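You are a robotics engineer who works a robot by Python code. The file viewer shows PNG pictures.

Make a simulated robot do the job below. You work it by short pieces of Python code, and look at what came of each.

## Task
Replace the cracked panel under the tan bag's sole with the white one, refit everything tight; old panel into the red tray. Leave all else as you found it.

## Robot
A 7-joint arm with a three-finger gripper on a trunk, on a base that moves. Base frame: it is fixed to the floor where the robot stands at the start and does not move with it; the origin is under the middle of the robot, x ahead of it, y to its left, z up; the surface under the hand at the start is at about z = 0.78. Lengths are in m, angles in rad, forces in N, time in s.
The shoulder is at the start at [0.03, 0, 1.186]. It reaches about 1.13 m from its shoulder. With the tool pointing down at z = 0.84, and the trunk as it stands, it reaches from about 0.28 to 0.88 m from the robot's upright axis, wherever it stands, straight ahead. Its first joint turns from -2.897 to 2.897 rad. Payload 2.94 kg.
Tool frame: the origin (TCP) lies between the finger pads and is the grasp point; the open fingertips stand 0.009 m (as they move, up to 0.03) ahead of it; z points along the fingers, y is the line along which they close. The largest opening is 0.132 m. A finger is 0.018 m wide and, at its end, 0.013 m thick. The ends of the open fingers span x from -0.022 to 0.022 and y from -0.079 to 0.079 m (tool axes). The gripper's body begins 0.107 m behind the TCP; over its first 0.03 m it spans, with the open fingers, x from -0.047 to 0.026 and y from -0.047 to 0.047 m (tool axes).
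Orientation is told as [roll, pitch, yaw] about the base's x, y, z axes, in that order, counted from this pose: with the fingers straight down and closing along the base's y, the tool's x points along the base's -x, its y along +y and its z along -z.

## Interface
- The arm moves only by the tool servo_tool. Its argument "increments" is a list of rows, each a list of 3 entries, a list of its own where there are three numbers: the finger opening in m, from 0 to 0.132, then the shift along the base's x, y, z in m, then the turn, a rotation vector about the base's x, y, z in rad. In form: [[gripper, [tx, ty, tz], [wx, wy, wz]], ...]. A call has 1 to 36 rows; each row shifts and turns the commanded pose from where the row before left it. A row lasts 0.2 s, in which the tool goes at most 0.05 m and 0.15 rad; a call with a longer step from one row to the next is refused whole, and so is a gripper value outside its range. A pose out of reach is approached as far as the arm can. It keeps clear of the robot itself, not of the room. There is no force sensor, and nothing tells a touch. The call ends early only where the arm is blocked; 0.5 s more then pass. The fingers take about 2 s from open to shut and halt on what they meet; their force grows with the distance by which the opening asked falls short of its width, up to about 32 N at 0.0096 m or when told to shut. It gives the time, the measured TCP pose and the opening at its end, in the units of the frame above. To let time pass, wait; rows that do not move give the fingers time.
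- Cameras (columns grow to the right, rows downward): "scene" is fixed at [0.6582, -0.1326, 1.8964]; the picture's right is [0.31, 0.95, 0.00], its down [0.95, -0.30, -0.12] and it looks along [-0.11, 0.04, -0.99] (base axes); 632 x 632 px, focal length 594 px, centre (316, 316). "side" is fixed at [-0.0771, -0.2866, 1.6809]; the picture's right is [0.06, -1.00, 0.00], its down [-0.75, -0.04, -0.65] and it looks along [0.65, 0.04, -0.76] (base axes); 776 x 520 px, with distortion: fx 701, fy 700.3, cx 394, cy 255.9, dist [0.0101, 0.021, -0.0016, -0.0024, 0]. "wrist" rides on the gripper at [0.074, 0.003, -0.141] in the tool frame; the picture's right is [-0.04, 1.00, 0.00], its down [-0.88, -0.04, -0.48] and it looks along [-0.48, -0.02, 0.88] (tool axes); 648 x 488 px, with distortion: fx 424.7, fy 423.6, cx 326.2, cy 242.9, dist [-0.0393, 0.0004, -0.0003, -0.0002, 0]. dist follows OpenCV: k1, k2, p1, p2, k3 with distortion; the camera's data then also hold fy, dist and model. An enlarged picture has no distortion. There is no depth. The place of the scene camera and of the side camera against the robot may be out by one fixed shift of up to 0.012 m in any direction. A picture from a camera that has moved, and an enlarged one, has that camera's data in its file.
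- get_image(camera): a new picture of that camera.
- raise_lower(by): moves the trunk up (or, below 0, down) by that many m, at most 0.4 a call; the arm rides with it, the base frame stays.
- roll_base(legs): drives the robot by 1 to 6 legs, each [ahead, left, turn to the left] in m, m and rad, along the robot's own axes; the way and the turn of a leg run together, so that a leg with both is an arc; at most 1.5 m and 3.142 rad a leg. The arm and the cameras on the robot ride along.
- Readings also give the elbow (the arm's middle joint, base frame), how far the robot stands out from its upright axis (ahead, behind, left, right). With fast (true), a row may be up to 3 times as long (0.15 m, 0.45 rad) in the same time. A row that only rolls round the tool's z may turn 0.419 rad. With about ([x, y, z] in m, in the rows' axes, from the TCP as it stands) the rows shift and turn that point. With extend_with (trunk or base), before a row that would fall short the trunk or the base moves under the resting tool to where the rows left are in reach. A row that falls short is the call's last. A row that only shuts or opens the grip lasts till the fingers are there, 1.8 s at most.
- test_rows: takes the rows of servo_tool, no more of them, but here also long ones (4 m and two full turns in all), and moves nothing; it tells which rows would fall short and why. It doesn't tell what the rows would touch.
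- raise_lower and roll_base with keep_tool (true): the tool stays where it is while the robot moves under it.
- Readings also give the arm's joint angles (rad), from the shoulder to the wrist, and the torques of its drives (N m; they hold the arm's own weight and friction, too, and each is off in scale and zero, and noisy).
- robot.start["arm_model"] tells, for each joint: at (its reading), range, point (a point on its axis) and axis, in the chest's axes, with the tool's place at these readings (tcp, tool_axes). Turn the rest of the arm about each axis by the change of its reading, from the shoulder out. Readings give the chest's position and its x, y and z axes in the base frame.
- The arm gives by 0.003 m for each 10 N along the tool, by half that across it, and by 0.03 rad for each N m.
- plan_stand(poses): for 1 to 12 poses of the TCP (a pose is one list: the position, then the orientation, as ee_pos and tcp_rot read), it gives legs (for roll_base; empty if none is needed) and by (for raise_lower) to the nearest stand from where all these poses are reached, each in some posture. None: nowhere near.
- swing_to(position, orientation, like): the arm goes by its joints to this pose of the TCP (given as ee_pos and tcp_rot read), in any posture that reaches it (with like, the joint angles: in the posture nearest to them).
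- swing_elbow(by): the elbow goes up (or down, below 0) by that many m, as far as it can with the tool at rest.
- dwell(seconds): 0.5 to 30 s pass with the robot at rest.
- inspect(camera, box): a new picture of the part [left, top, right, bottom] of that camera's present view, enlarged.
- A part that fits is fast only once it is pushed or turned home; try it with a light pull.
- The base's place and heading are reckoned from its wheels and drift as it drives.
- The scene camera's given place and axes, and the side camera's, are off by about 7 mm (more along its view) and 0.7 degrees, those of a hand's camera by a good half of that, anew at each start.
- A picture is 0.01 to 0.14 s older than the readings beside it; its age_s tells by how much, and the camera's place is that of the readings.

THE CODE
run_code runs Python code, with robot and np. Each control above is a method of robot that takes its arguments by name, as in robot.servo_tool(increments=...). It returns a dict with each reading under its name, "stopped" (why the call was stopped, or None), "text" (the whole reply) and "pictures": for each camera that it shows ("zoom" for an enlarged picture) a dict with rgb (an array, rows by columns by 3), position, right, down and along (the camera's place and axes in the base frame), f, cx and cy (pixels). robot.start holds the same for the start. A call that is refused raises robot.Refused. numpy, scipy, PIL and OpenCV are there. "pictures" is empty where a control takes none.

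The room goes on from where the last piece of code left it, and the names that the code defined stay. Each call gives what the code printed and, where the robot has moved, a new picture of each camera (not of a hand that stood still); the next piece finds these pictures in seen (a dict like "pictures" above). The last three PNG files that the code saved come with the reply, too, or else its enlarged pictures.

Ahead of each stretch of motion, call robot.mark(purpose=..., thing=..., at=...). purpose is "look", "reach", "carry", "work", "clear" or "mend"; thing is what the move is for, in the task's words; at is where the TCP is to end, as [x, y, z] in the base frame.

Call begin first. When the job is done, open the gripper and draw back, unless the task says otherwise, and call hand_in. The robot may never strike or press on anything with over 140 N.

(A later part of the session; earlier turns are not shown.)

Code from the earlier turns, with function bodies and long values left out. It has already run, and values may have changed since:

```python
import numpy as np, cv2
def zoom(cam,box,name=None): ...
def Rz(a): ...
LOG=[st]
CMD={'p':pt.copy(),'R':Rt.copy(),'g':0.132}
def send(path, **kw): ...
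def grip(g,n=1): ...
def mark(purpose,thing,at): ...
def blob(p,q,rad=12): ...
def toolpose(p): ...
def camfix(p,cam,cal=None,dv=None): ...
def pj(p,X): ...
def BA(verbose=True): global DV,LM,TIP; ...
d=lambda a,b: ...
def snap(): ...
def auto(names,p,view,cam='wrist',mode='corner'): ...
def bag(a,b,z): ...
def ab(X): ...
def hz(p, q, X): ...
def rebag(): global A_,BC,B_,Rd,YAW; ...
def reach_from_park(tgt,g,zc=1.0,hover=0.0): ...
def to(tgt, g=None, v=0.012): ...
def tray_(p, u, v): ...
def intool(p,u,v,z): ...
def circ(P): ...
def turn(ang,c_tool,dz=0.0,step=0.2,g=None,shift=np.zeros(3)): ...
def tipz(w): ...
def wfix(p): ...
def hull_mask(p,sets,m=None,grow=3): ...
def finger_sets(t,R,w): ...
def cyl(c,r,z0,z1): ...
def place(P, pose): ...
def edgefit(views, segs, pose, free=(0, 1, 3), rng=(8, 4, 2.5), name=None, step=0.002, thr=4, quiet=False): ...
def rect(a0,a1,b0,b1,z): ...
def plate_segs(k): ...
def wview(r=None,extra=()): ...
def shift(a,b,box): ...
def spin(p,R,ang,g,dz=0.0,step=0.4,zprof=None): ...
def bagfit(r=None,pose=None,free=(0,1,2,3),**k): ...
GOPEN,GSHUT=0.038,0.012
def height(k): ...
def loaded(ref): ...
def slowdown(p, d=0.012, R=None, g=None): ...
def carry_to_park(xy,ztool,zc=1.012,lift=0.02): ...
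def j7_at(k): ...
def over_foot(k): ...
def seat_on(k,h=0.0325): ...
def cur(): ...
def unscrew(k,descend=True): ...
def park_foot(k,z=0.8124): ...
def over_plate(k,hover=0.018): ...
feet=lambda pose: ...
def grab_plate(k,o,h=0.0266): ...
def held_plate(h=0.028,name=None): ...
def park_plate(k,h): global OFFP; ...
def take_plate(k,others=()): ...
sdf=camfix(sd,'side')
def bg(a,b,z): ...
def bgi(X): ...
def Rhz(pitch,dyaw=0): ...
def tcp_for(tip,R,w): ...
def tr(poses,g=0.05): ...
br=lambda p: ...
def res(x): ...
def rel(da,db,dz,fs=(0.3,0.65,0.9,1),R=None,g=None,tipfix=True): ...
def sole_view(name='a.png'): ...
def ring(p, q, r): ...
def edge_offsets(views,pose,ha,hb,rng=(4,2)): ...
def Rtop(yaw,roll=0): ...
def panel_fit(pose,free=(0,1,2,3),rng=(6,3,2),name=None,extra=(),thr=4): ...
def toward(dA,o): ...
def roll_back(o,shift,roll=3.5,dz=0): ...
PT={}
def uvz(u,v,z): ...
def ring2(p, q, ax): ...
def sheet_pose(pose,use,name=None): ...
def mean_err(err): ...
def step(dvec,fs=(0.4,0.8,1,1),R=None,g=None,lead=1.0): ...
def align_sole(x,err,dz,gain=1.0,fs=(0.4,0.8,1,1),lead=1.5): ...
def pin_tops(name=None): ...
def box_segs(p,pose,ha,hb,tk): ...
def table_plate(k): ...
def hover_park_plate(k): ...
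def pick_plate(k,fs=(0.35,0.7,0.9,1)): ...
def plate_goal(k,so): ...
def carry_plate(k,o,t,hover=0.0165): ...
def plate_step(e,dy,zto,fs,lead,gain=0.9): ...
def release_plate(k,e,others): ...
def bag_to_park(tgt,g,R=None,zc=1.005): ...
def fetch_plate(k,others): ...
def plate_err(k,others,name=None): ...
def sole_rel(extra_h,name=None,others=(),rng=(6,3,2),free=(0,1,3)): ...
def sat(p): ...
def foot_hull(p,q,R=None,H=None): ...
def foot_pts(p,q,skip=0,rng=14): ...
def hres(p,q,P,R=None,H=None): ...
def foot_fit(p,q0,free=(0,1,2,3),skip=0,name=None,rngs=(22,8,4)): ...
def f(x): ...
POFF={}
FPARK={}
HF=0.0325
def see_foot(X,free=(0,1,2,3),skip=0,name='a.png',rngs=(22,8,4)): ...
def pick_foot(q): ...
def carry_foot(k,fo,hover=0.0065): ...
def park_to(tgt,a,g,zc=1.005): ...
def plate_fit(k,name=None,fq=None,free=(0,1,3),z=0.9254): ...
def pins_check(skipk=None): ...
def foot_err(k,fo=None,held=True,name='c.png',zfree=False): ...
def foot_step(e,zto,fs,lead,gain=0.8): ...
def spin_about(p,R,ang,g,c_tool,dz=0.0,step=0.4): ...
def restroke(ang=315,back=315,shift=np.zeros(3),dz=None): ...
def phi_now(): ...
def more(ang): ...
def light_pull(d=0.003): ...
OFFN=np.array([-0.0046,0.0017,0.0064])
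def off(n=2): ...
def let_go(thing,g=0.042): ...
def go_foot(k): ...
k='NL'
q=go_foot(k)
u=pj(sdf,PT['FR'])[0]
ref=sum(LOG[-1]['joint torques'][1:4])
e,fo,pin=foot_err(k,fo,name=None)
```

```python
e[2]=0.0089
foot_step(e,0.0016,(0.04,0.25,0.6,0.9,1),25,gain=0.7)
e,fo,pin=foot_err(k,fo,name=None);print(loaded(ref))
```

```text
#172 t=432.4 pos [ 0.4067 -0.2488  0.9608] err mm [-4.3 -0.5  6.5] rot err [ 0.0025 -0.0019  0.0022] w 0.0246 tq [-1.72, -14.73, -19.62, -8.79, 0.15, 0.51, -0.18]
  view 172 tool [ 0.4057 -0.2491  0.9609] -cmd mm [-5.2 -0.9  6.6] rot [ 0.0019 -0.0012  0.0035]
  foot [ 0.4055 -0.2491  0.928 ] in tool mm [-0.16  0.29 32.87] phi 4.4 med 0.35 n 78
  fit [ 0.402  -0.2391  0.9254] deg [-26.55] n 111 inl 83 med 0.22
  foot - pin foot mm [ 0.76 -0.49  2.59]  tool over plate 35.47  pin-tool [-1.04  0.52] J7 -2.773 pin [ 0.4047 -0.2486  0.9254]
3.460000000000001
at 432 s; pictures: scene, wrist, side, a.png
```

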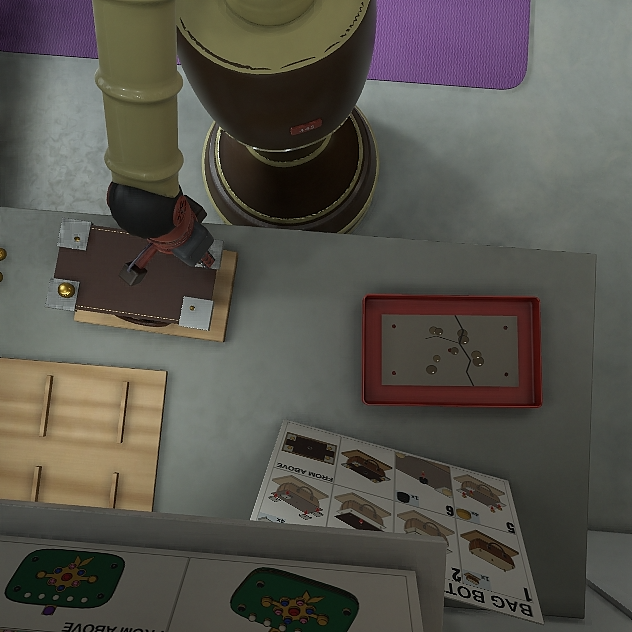

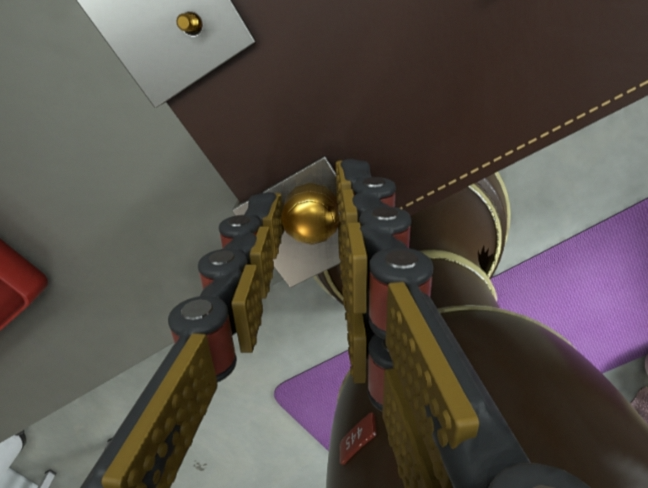

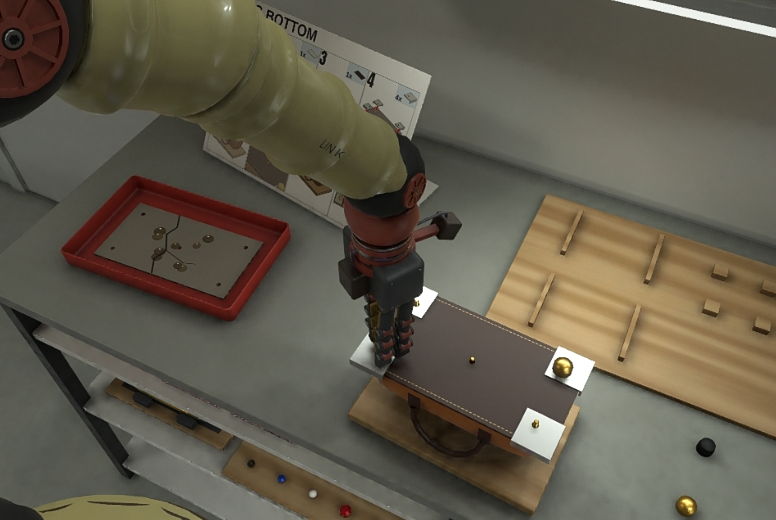

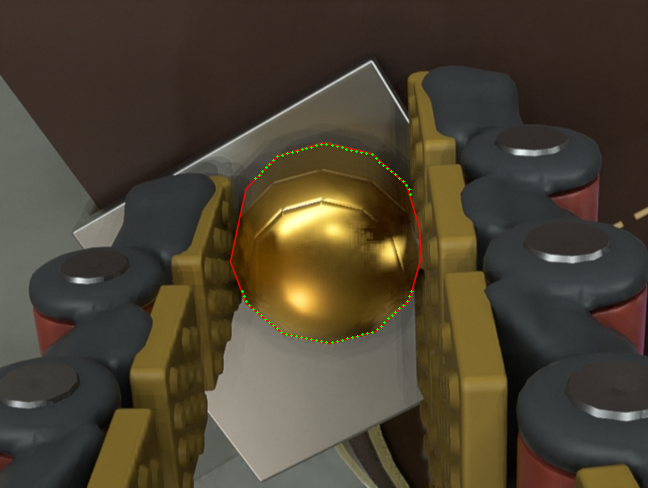

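```python
def status(k,fo):
    t,R=LOG[-1]['tp'];q,z=see_foot(t+R@fo,free=(0,1,3),skip=0.5,rngs=(10,5,3))
    o=plate_fit(k,None,q[:3]);pin=place((*POFF[k],0),o)[0];e=q[:3]-pin
    hgt=e[2]-(R.T@(e*[1,1,0]))[0]/0.43
    print('  height by ray mm',round(hgt*1e3,1),'tool over plate',round((t[2]-0.9254)*1e3,1),'pin-tool',np.round((pin-t)[:2]*1e3,2),'T7',LOG[-1]['joint torques'][6],'load',round(loaded(ref),1))
    return q,pin
def screw3(k,fo,dz1=-0.0009):
    mark('work','gold foot',cur()-[0,0,0.003])
    r=send(spin_about(CMD['p'],CMD['R'],-np.radians(315),GSHUT,fo,dz=dz1));snap();q,pin=status(k,fo)
    for s in range(2):
        if r['stopped'] or abs(r['joint torques'][6]+0.2)>0.17: break
        want=0.9254+0.0021-0.0009*s+0.0330-OFFN[2]
        sh=np.r_[(q[:3]-cur())[:2]*0.7,np.clip(want-CMD['p'][2],-0.001,0.0015)]
        r=restroke(shift=sh);q,pin=status(k,np.array([0,0,HF]))
    return q
q=screw3(k,fo)
```

```text
#173 t=436.0 pos [ 0.4069 -0.2473  0.9607] err mm [-4.   0.8  7.3] rot err [ 0.0049 -0.0009  0.0008] w 0.0246 tq [-1.26, -15.1, -19.75, -8.76, 0.43, 0.05, -0.29]
  view 173 tool [ 0.4069 -0.2479  0.9617] -cmd mm [-4.   0.2  8.3] rot [0.0033 0.0002 0.0006]
  foot [ 0.4066 -0.248   0.9288] in tool mm [-0.15  0.3  32.87] phi 19.0 med 0.25 n 77
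  fit [ 0.4029 -0.2375  0.9254] deg [-26.6] n 142 inl 90 med 0.19
  height by ray mm 0.5 tool over plate 36.3 pin-tool [-1.29  0.87] T7 -0.29 load 3.0
#174 t=444.6 pos [ 0.4069 -0.249   0.9586] err mm [-3.8 -0.8  5.4] rot err [ 0.0071 -0.0002  0.0028] w 0.0241 tq [0.03, -15.78, -19.82, -9.65, -0.17, -0.15, -0.28]
  view 174 tool [ 0.406  -0.2489  0.9592] -cmd mm [-4.7 -0.7  6. ] rot [ 0.0067 -0.0012  0.0008]
  foot [ 0.4062 -0.2491  0.9267] in tool mm [ 0.18  0.35 32.5 ] phi 4.3 med 0.34 n 80
  fit [ 0.4028 -0.2388  0.9254] deg [-26.49] n 139 inl 103 med 0.33
  height by ray mm -0.5 tool over plate 33.8 pin-tool [-0.5   0.63] T7 -0.28 load 1.4
#175 t=453.3 pos [ 0.407  -0.249   0.9581] err mm [-3.8 -0.7  5.8] rot err [ 0.0051  0.0001 -0.0002] w 0.0241 tq [-0.13, -15.53, -20.11, -9.25, 0.08, -0.17, -0.25]
  view 175 tool [ 0.4067 -0.2484  0.9579] -cmd mm [-4.1 -0.1  5.6] rot [0.0048 0.0023 0.0006]
  foot [ 0.407  -0.2486  0.9254] in tool mm [ 0.35  0.37 32.5 ] phi 19.1 med 0.36 n 79
  fit [ 0.4037 -0.2385  0.9254] deg [-26.49] n 138 inl 125 med 0.24
  height by ray mm -1.5 tool over plate 32.5 pin-tool [-0.35  0.39] T7 -0.25 load 1.7
at 453 s; pictures: scene, wrist, side, a.png
```

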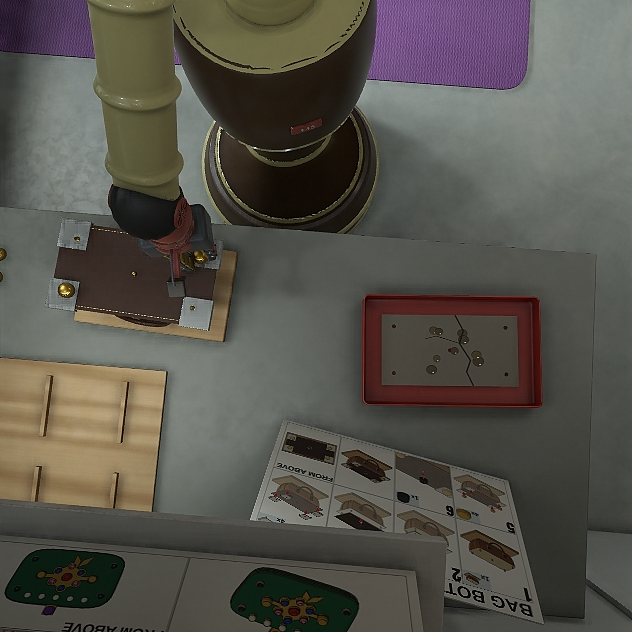

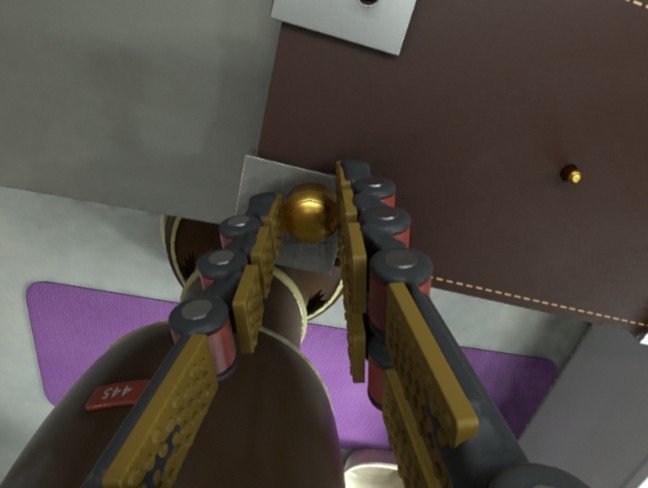

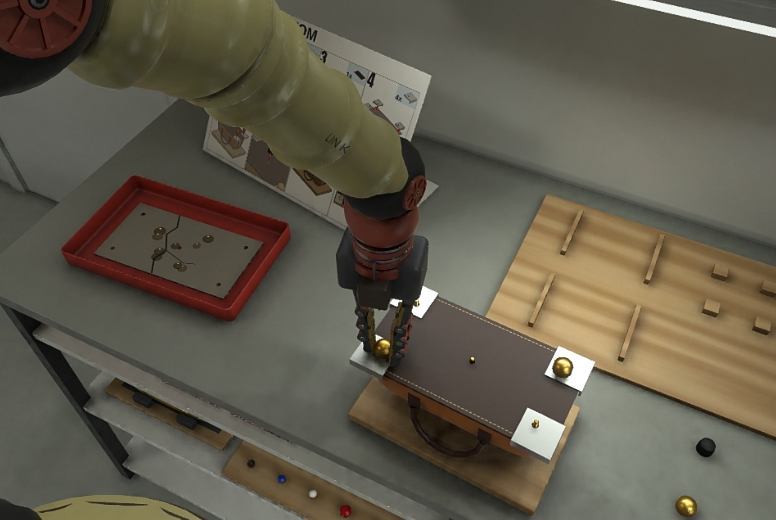

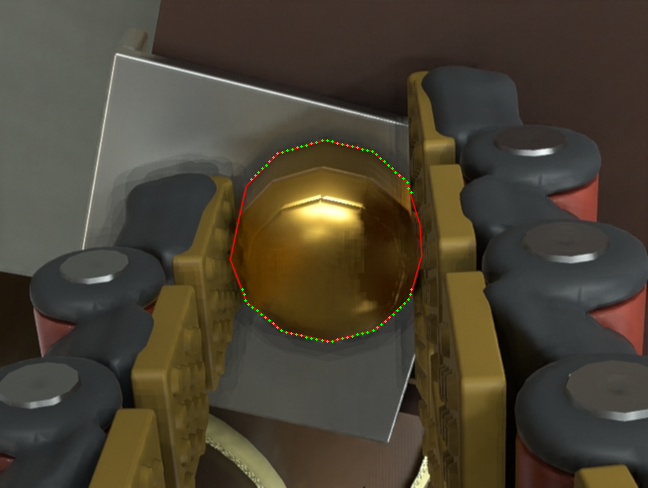

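```python
def last_stroke(k,q,ang=200):
    want=0.9254+0.0003+0.0330-OFFN[2]
    sh=np.r_[(q[:3]-cur())[:2]*0.7,np.clip(want-CMD['p'][2],-0.001,0.0015)]
    p=CMD['p'].copy();R=CMD['R'];ph0=np.degrees(q[3])
    path=[(p,R,GOPEN)]+[(a+sh*min(1,(i+1)/4),Q,g) for i,(a,Q,g) in enumerate(spin(p,R,np.radians(315),GOPEN))]
    p,R,_=path[-1];path.append((p,R,GSHUT))
    A=np.cumsum([11,22,23,23,23,20,17,15,13,12,11,10]);A=A*ang/A[-1]
    path+=[(p-[0,0,0.0004*a/ang],Rz(-np.radians(a))@R,GSHUT) for a in A]
    send(path);snap();q,pin=status(k,np.array([0,0,HF]));print('  foot turned (mod 30)',round((ph0-np.degrees(q[3]))%30,1),'hand',ang%30);return q
q=last_stroke(k,q,195)
```

```text
#176 t=461.4 pos [ 0.4057 -0.2476  0.9566] err mm [-5.3  0.9  4.7] rot err [0.0002 0.0054 0.0076] w 0.0245 tq [-1.24, -17.26, -20.77, -9.92, 0.64, -0.32, -0.04]
  view 176 tool [ 0.408  -0.2468  0.9566] -cmd mm [-3.   1.7  4.7] rot [-0.0001  0.003   0.0056]
  foot [ 0.4083 -0.2475  0.9241] in tool mm [-0.82  0.14 32.5 ] phi 15.9 med 0.22 n 73
  fit [ 0.4041 -0.2363  0.9254] deg [-25.23] n 116 inl 36 med 1.58
  height by ray mm 3.7 tool over plate 31.2 pin-tool [-0.99  1.06] T7 -0.04 load -1.4
  foot turned (mod 30) 3.3 hand 15
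at 461 s; pictures: scene, wrist, side, a.png
```

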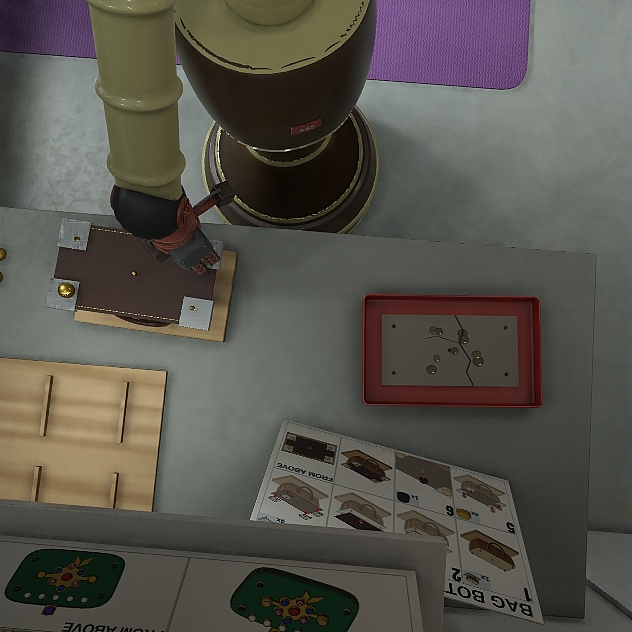

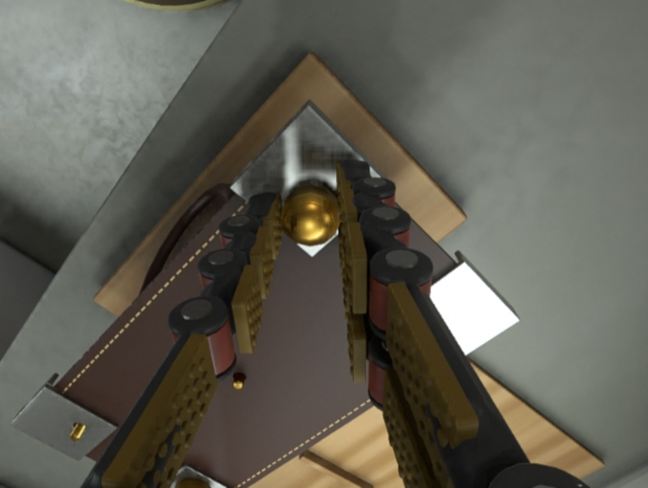

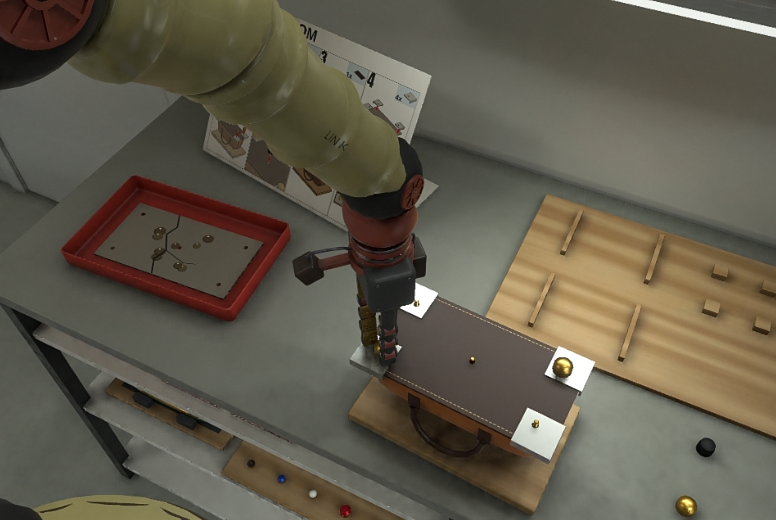

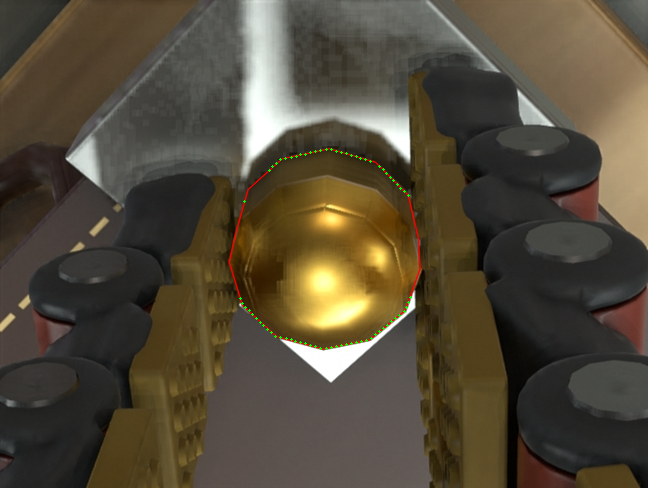

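```python
l=light_pull(0.003)
```

```text
#177 t=462.1 pos [ 0.4057 -0.2477  0.9567] err mm [-5.3  0.8  1.8] rot err [0.0015 0.0048 0.0016] w 0.0245 tq [-0.77, -21.65, -25.15, -12.25, 0.43, -0.52, -0.13]
  view 177 tool [ 0.4061 -0.247   0.9564] -cmd mm [-4.9  1.5  1.5] rot [0.0032 0.0035 0.0029]
  pull: load -11.1 rise mm -0.2
at 462 s; pictures: scene, wrist, side
```

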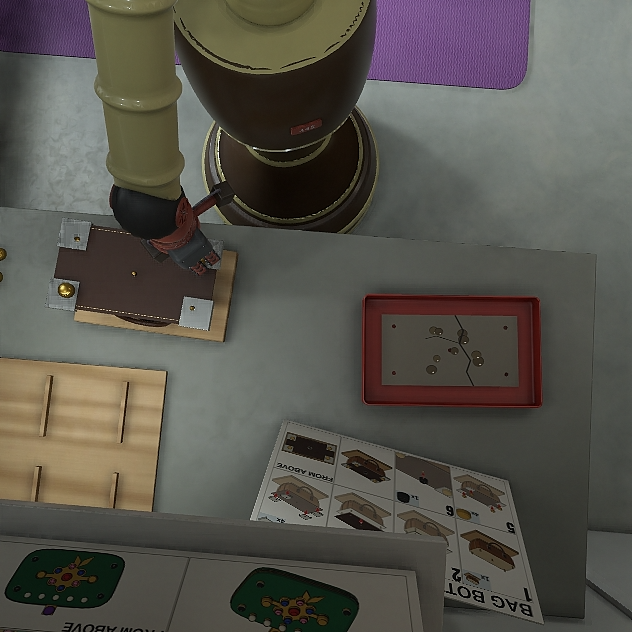

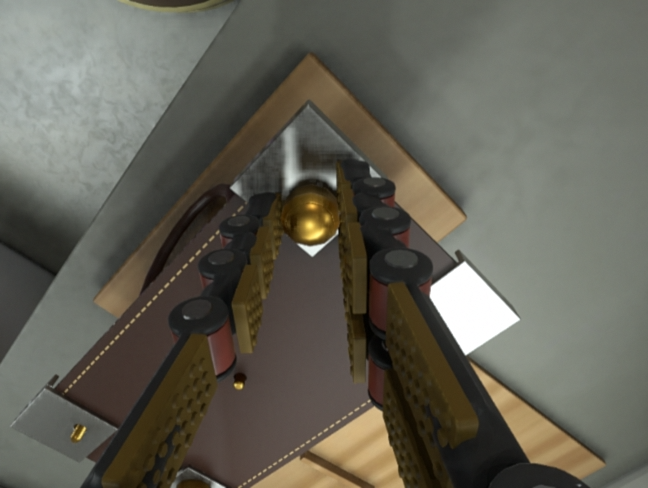

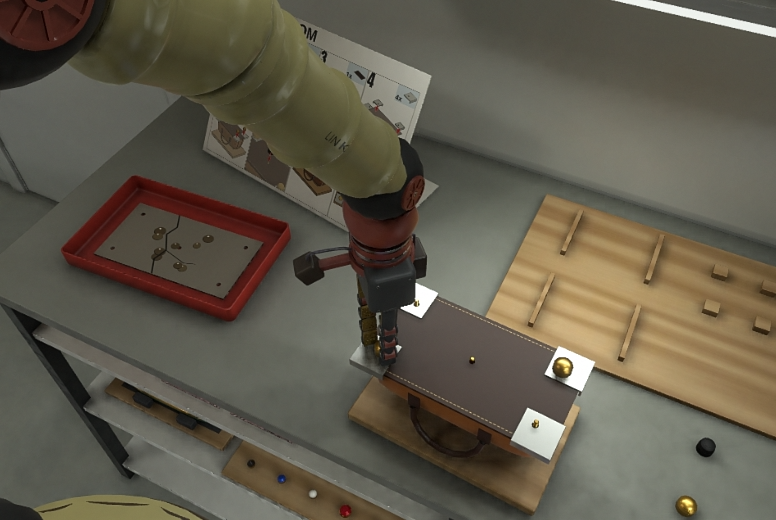

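```python
let_go('gold foot');k='FL';q=go_foot(k)
fo=pick_foot(q)
assert 0.0232<LOG[-1]['gripper_width']<0.0255 and abs(fo[0])<0.0025 and 0.031<fo[2]<0.0345
carry_foot(k,fo);e,fo,pin=foot_err(k,fo);ref=sum(LOG[-1]['joint torques'][1:4])
```

```text
#178 t=463.3 pos [ 0.4063 -0.2481  0.9607] err mm [-4.7  0.4  5.8] rot err [0.0033 0.0055 0.0016] w 0.042 tq [-0.22, -17.37, -19.67, -8.97, 0.12, -0.09, -0.23]
#179 t=466.9 pos [ 0.2451 -0.6244  0.8271] err mm [-2.6  2.2  5. ] rot err [0.0004 0.0009 0.0031] w 0.042 tq [-0.45, -30.64, -22.83, -9.5, 0.14, 0.02, -0.23]
  view 179 tool [ 0.2444 -0.6244  0.8262] -cmd mm [-3.3  2.3  4.1] rot [0.0028 0.0009 0.0038]
  foot [ 0.2427 -0.6237  0.7797] in tool mm [ 1.66 -0.2  46.52] phi 4.1 med 0.22 n 115
#180 t=469.1 pos [ 0.2412 -0.6268  0.8135] err mm [-5.1 -0.7  5.3] rot err [0.0036 0.0049 0.0031] w 0.0239 tq [-0.85, -30.77, -23.65, -10.23, -0.02, 0.07, -0.16]
  view 180 tool [ 0.2431 -0.6268  0.8123] -cmd mm [-3.2 -0.8  4.1] rot [0.0048 0.0031 0.0052]
  foot [ 0.243  -0.6263  0.7789] in tool mm [ 0.12  0.28 33.43] phi 4.2 med 0.19 n 78
#181 t=473.8 pos [ 0.4838 -0.2868  0.9728] err mm [-2.6  0.4  5.8] rot err [0.0058 0.0005 0.0071] w 0.0239 tq [-0.61, -22.42, -21.8, -10.18, -0.11, -0.05, -0.14]
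  view 181 tool [ 0.4818 -0.2857  0.9736] -cmd mm [-4.6  1.5  6.6] rot [0.004  0.0016 0.0064]
  foot [ 0.4815 -0.2859  0.9402] in tool mm [ 0.18  0.35 33.43] phi 7.0 med 0.61 n 76
  fit [ 0.492  -0.2839  0.9254] deg [-27.51] n 129 inl 105 med 0.04
  foot - pin foot mm [-1.03  1.01 14.78]  tool over plate 48.21  pin-tool [ 0.8  -1.24] J7 -2.773 pin [ 0.4826 -0.2869  0.9254]
at 474 s; pictures: scene, wrist, side, a.png, c.png
```

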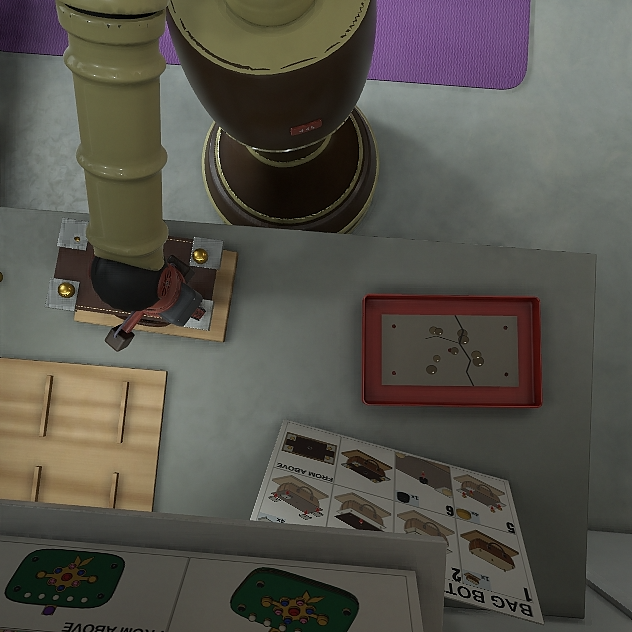

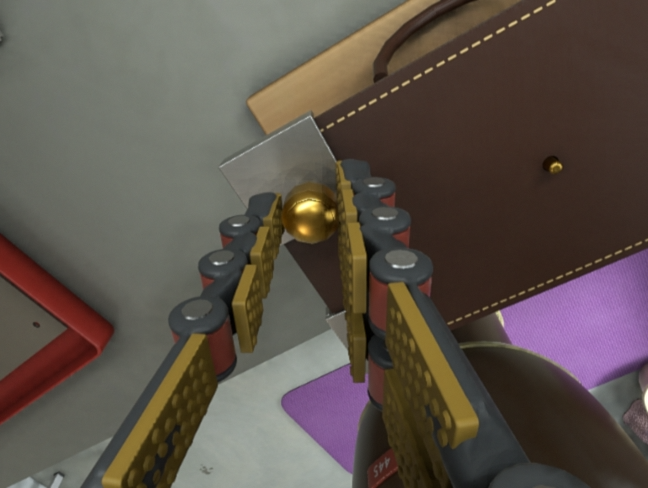

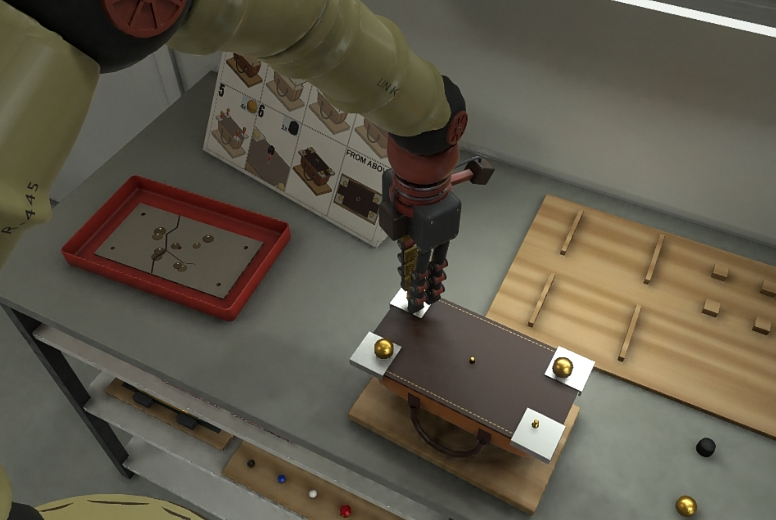

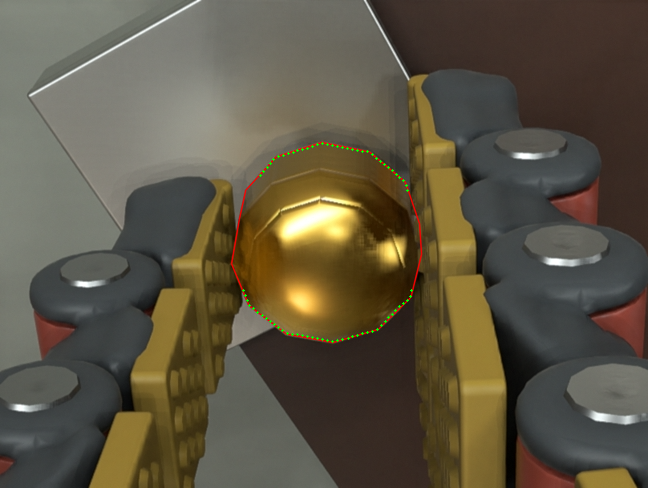

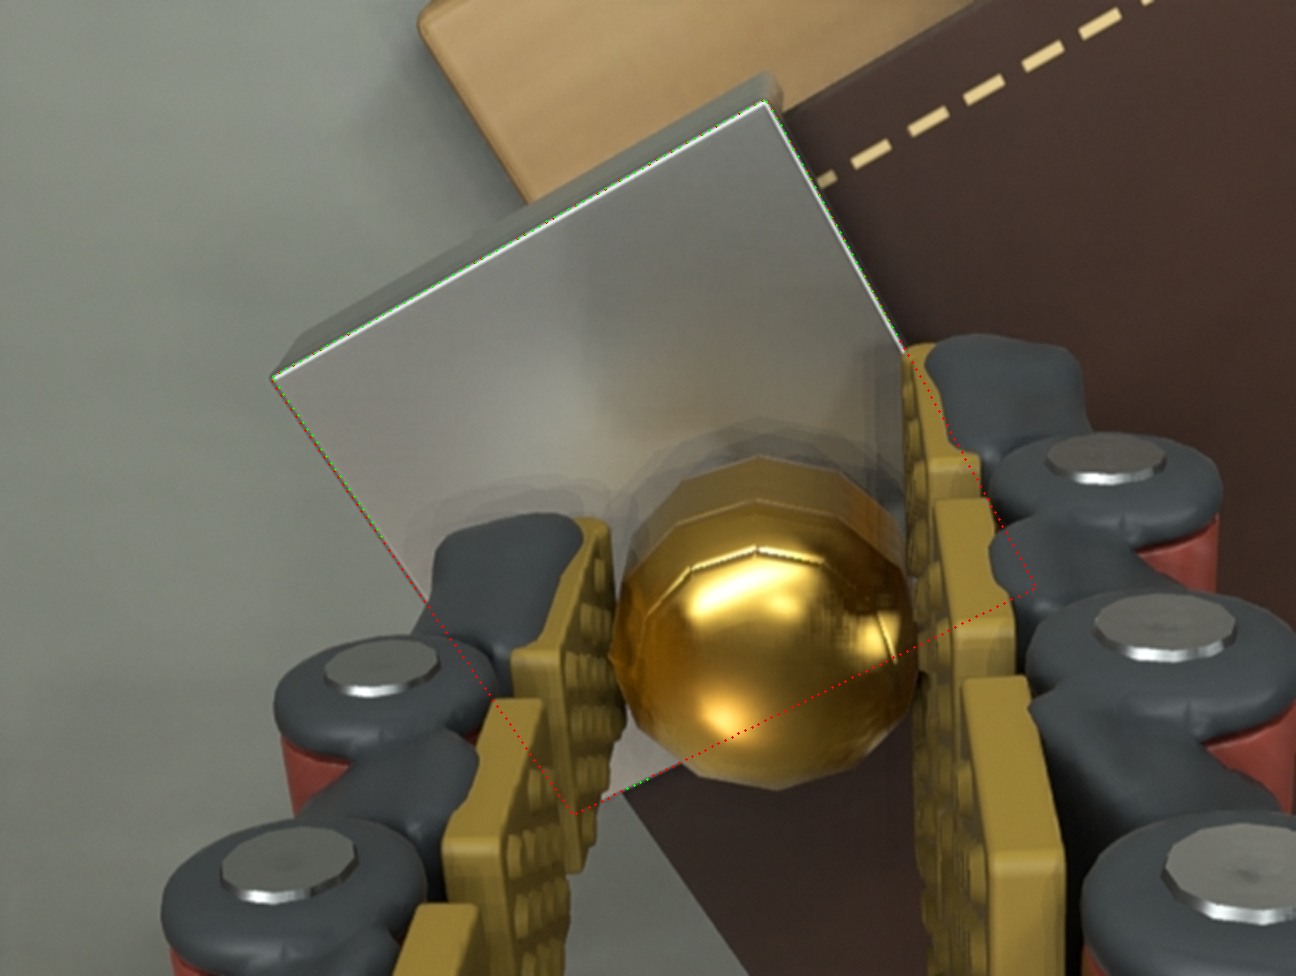

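```python
def onto_pin(k,e,fo):
    foot_step(e,0.0098,(0.15,0.5,0.85,1),7,gain=0.6)
    e,fo,pin=foot_err(k,fo,name=None);print(loaded(ref))
    assert np.linalg.norm(e[:2])<0.0015
    e[2]=0.5*(e[2]+0.0098)
    foot_step(e,0.0014,(0.04,0.25,0.6,0.9,1),25,gain=0.7)
    e,fo,pin=foot_err(k,fo,name=None);print(loaded(ref));return e,fo
e,fo=onto_pin(k,e,fo)
```

```text
#182 t=475.1 pos [ 0.483  -0.2871  0.9687] err mm [-4.   0.7  6.7] rot err [0.0058 0.0005 0.0051] w 0.0239 tq [-1.38, -21.28, -22.46, -10.89, -0.02, 0.1, -0.17]
  view 182 tool [ 0.4814 -0.2879  0.9688] -cmd mm [-5.6 -0.2  6.7] rot [0.0036 0.0034 0.0066]
  foot [ 0.4811 -0.2881  0.9353] in tool mm [ 0.17  0.32 33.43] phi 7.0 med 0.71 n 75
  fit [ 0.492  -0.285   0.9254] deg [-27.38] n 134 inl 121 med 0.07
  foot - pin foot mm [-1.47 -0.05  9.93]  tool over plate 43.36  pin-tool [ 1.19 -0.16] J7 -2.773 pin [ 0.4826 -0.2881  0.9254]
-0.22999999999999687
#183 t=476.2 pos [ 0.4837 -0.2867  0.9623] err mm [-4.3  1.   8.7] rot err [ 0.007  -0.0011  0.0051] w 0.0239 tq [0.86, -18.35, -19.31, -8.44, -0.24, -0.12, -0.22]
  view 183 tool [ 0.484  -0.2879  0.9609] -cmd mm [-4.  -0.2  7.3] rot [0.0037 0.0007 0.0065]
  foot [ 0.4838 -0.2882  0.9274] in tool mm [ 0.23  0.35 33.43] phi 7.7 med 0.4 n 77
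  fit [ 0.4932 -0.2851  0.9254] deg [-27.46] n 137 inl 99 med 0.11
  foot - pin foot mm [ 0.04 -0.02  2.03]  tool over plate 35.46  pin-tool [-0.21 -0.25] J7 -2.773 pin [ 0.4838 -0.2882  0.9254]
8.300000000000011
at 476 s; pictures: scene, wrist, side, a.png
```

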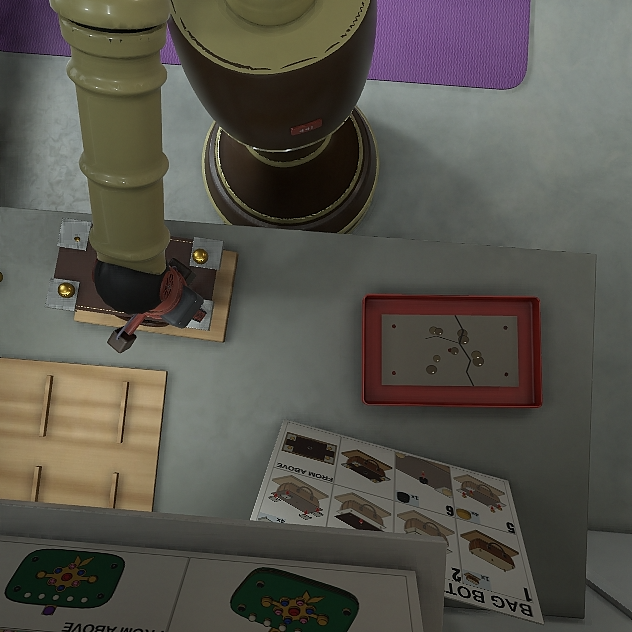

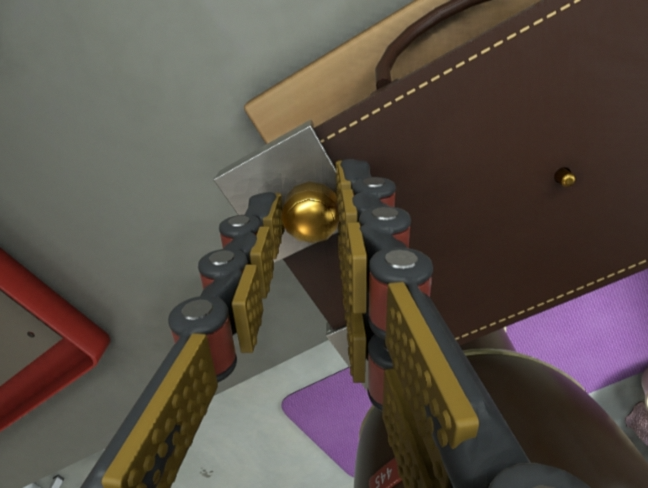

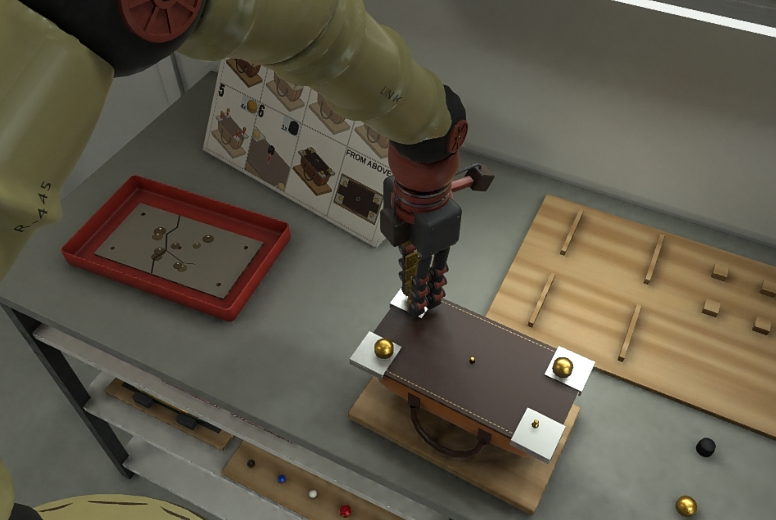

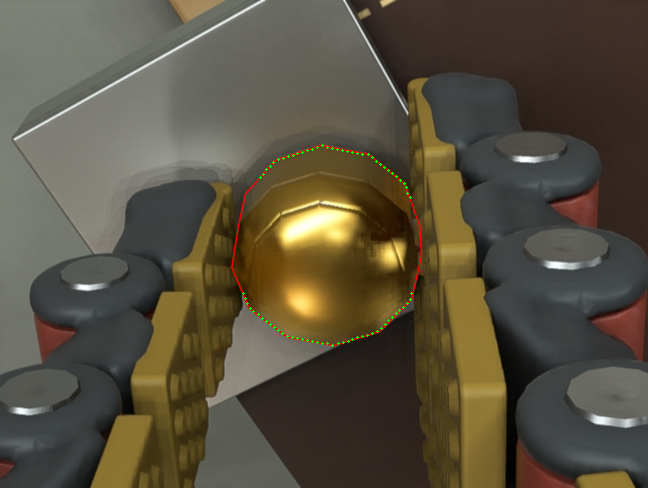

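```python
q=screw3(k,fo,dz1=-0.0005)
if not LOG[-1]['stopped'] and abs(LOG[-1]['joint torques'][6]+0.2)<0.17: q=last_stroke(k,q,195)
```

```text
#184 t=479.7 pos [ 0.4838 -0.2856  0.9614] err mm [-3.9  2.1  8.3] rot err [ 0.0082  0.0007 -0.0003] w 0.0239 tq [-0.25, -19.28, -19.76, -9.79, -0.24, -0.45, -0.22]
  view 184 tool [ 0.4848 -0.2867  0.9603] -cmd mm [-2.9  1.   7.2] rot [ 0.0065 -0.0003  0.0016]
  foot [ 0.4851 -0.2869  0.9268] in tool mm [ 0.32  0.38 33.43] phi 22.6 med 0.25 n 75
  fit [ 0.4945 -0.2839  0.9254] deg [-27.49] n 133 inl 127 med 0.03
  height by ray mm 1.6 tool over plate 34.9 pin-tool [ 0.33 -0.17] T7 -0.22 load 5.6
#185 t=488.4 pos [ 0.4848 -0.2871  0.9609] err mm [-3.1  0.8  7.7] rot err [0.0069 0.0049 0.0007] w 0.0239 tq [0.71, -22.01, -24.4, -10.42, -0.64, -0.18, -0.2]
  view 185 tool [ 0.4834 -0.2866  0.9591] -cmd mm [-4.5  1.3  5.9] rot [0.0048 0.0032 0.0013]
  foot [ 0.4835 -0.2868  0.9266] in tool mm [ 0.23  0.35 32.5 ] phi 7.3 med 0.22 n 78
  fit [ 0.4928 -0.2836  0.9254] deg [-27.5] n 132 inl 129 med 0.03
  height by ray mm 0.9 tool over plate 33.7 pin-tool [-0.04 -0.04] T7 -0.2 load -2.4
#186 t=496.7 pos [ 0.4829 -0.2876  0.9575] err mm [-5.   0.5  5.2] rot err [ 0.0054  0.0021 -0.0023] w 0.0239 tq [0.82, -21.33, -21.75, -10.95, -0.72, -0.62, -0.24]
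  view 186 tool [ 0.4835 -0.2874  0.9577] -cmd mm [-4.4  0.7  5.3] rot [ 0.0057  0.0009 -0.0033]
  foot [ 0.4838 -0.2877  0.9252] in tool mm [ 0.4   0.38 32.5 ] phi 22.8 med 0.2 n 78
  fit [ 0.4932 -0.2846  0.9254] deg [-27.59] n 131 inl 126 med 0.04
  height by ray mm -0.4 tool over plate 32.3 pin-tool [ 0.26 -0.25] T7 -0.24 load 0.4
#187 t=505.0 pos [ 0.4828 -0.2862  0.9571] err mm [-5.3  2.   5.2] rot err [0.0048 0.0072 0.0095] w 0.0242 tq [-0.07, -22.4, -25.42, -12.1, -0.18, -1.01, 0.06]
  view 187 tool [ 0.4831 -0.2867  0.9587] -cmd mm [-5.1  1.5  6.8] rot [0.0046 0.0078 0.0079]
  foot [ 0.4832 -0.2868  0.9262] in tool mm [-0.37  0.25 32.5 ] phi 14.4 med 0.59 n 68
  fit [ 0.4925 -0.2836  0.9254] deg [-27.71] n 108 inl 99 med 0.2
  height by ray mm 1.4 tool over plate 33.3 pin-tool [0.02 0.12] T7 0.06 load -5.5
  foot turned (mod 30) 8.4 hand 15
at 505 s; pictures: scene, wrist, side, a.png
```

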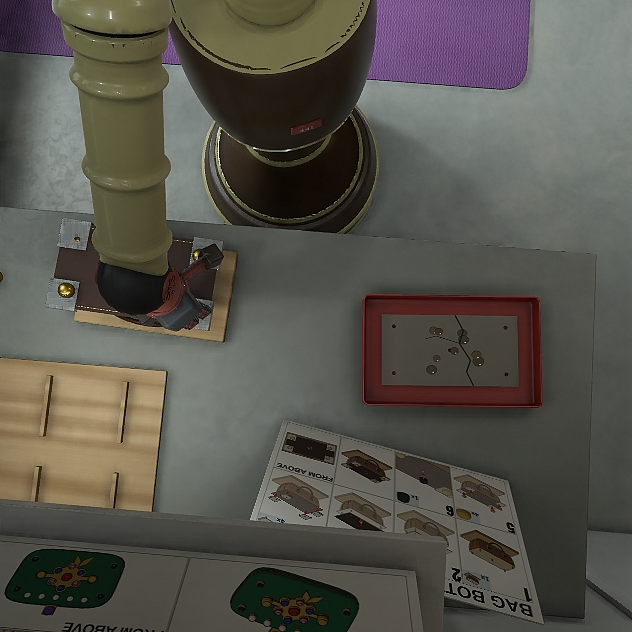

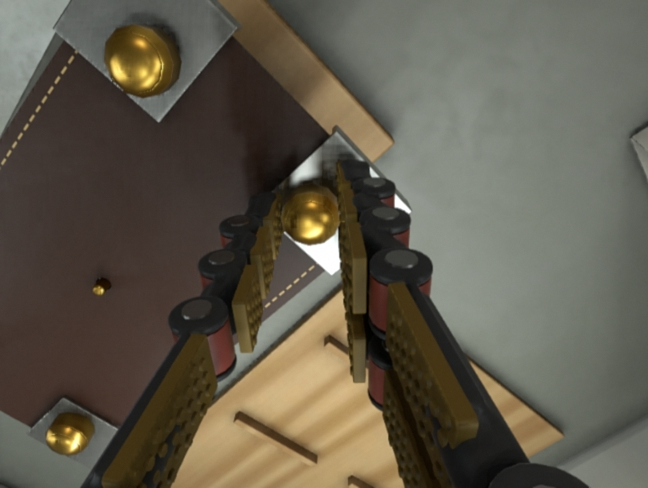

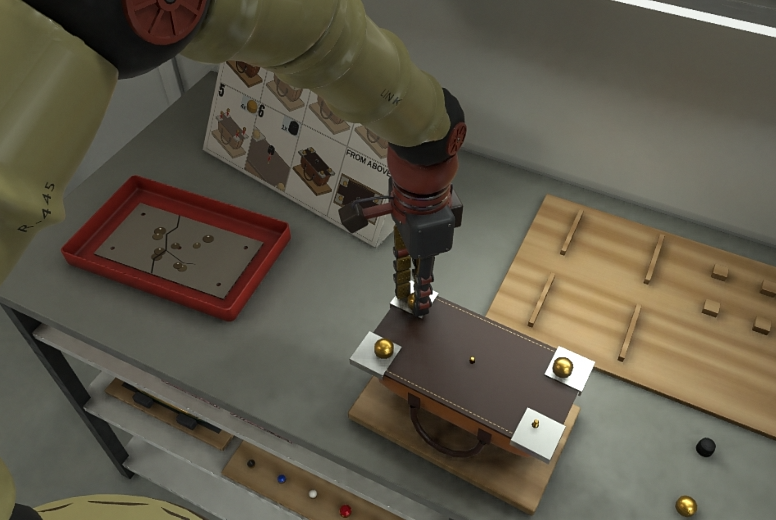

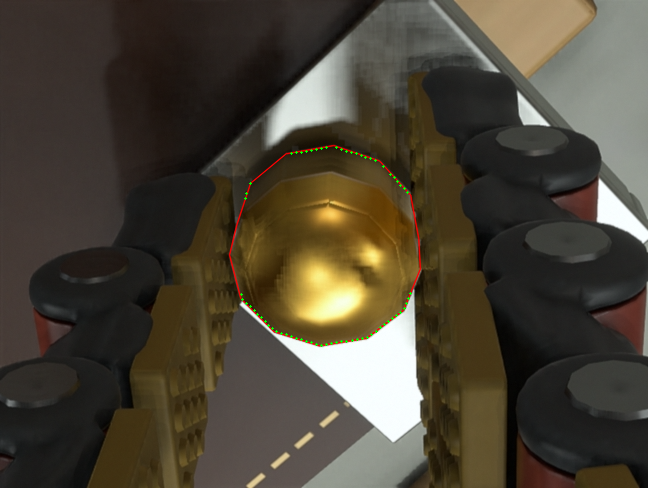

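```python
l=light_pull(0.0025)
assert loaded(ref)<-6
let_go('gold foot');k='NR';q=go_foot(k)
fo=pick_foot(q)
assert 0.0232<LOG[-1]['gripper_width']<0.0255 and abs(fo[0])<0.0025 and 0.031<fo[2]<0.0345
carry_foot(k,fo);e,fo,pin=foot_err(k,fo);ref=sum(LOG[-1]['joint torques'][1:4])
```

```text
#188 t=505.6 pos [ 0.4829 -0.2862  0.9571] err mm [-5.2  2.   2.7] rot err [0.0041 0.009  0.0055] w 0.0242 tq [-0.17, -25.37, -25.5, -13.01, -0.02, -0.97, -0.08]
  view 188 tool [ 0.4837 -0.2866  0.957 ] -cmd mm [-4.4  1.6  2.6] rot [0.0046 0.0069 0.0036]
  pull: load -4.0 rise mm -1.7
#189 t=507.2 pos [ 0.4832 -0.2864  0.96  ] err mm [-4.9  1.8  5.6] rot err [0.0034 0.0023 0.0015] w 0.042 tq [-1.12, -22.26, -22.29, -10.08, 0.08, -0.08, -0.2]
#190 t=510.9 pos [ 0.2835 -0.6407  0.8279] err mm [-4.5  4.3  5.8] rot err [ 0.0009  0.0018 -0.0009] w 0.042 tq [-0.82, -32.18, -23.2, -10.23, 0.0, 0.03, -0.18]
  view 190 tool [ 0.2833 -0.642   0.8277] -cmd mm [-4.7  3.   5.6] rot [0.0006 0.0048 0.0001]
  foot [ 0.2836 -0.6434  0.7796] in tool mm [-1.04 -1.   48.02] phi 29.1 med 0.27 n 120
#191 t=513.1 pos [ 0.2835 -0.6441  0.813 ] err mm [-4.7  2.   6.2] rot err [ 0.0022 -0.0022  0.0011] w 0.0241 tq [-0.67, -32.46, -23.75, -9.99, 0.06, 0.12, -0.23]
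  view 191 tool [ 0.2847 -0.6434  0.8122] -cmd mm [-3.5  2.8  5.5] rot [ 0.0014 -0.0013  0.0011]
  foot [ 0.2838 -0.6425  0.7793] in tool mm [ 1.2   0.33 32.95] phi 29.4 med 0.18 n 79
#192 t=517.4 pos [ 0.3141 -0.4313  0.9719] err mm [-3.7  0.1  5.3] rot err [0.0045 0.003  0.0051] w 0.0241 tq [-0.65, -20.2, -22.1, -10.51, -0.02, 0.05, -0.15]
  view 192 tool [ 0.3128 -0.43    0.9721] -cmd mm [-5.   1.4  5.6] rot [0.005  0.0034 0.0055]
  foot [ 0.3126 -0.4311  0.9392] in tool mm [ 1.25  0.34 32.95] phi 8.4 med 0.48 n 75
  fit [ 0.3031 -0.4345  0.9254] deg [-27.13] n 120 inl 109 med 0.03
  foot - pin foot mm [-0.87  0.54 13.75]  tool over plate 46.71  pin-tool [ 0.7  -1.67] J7 -2.782 pin [ 0.3135 -0.4317  0.9254]
at 517 s; pictures: scene, wrist, side, a.png, c.png
```

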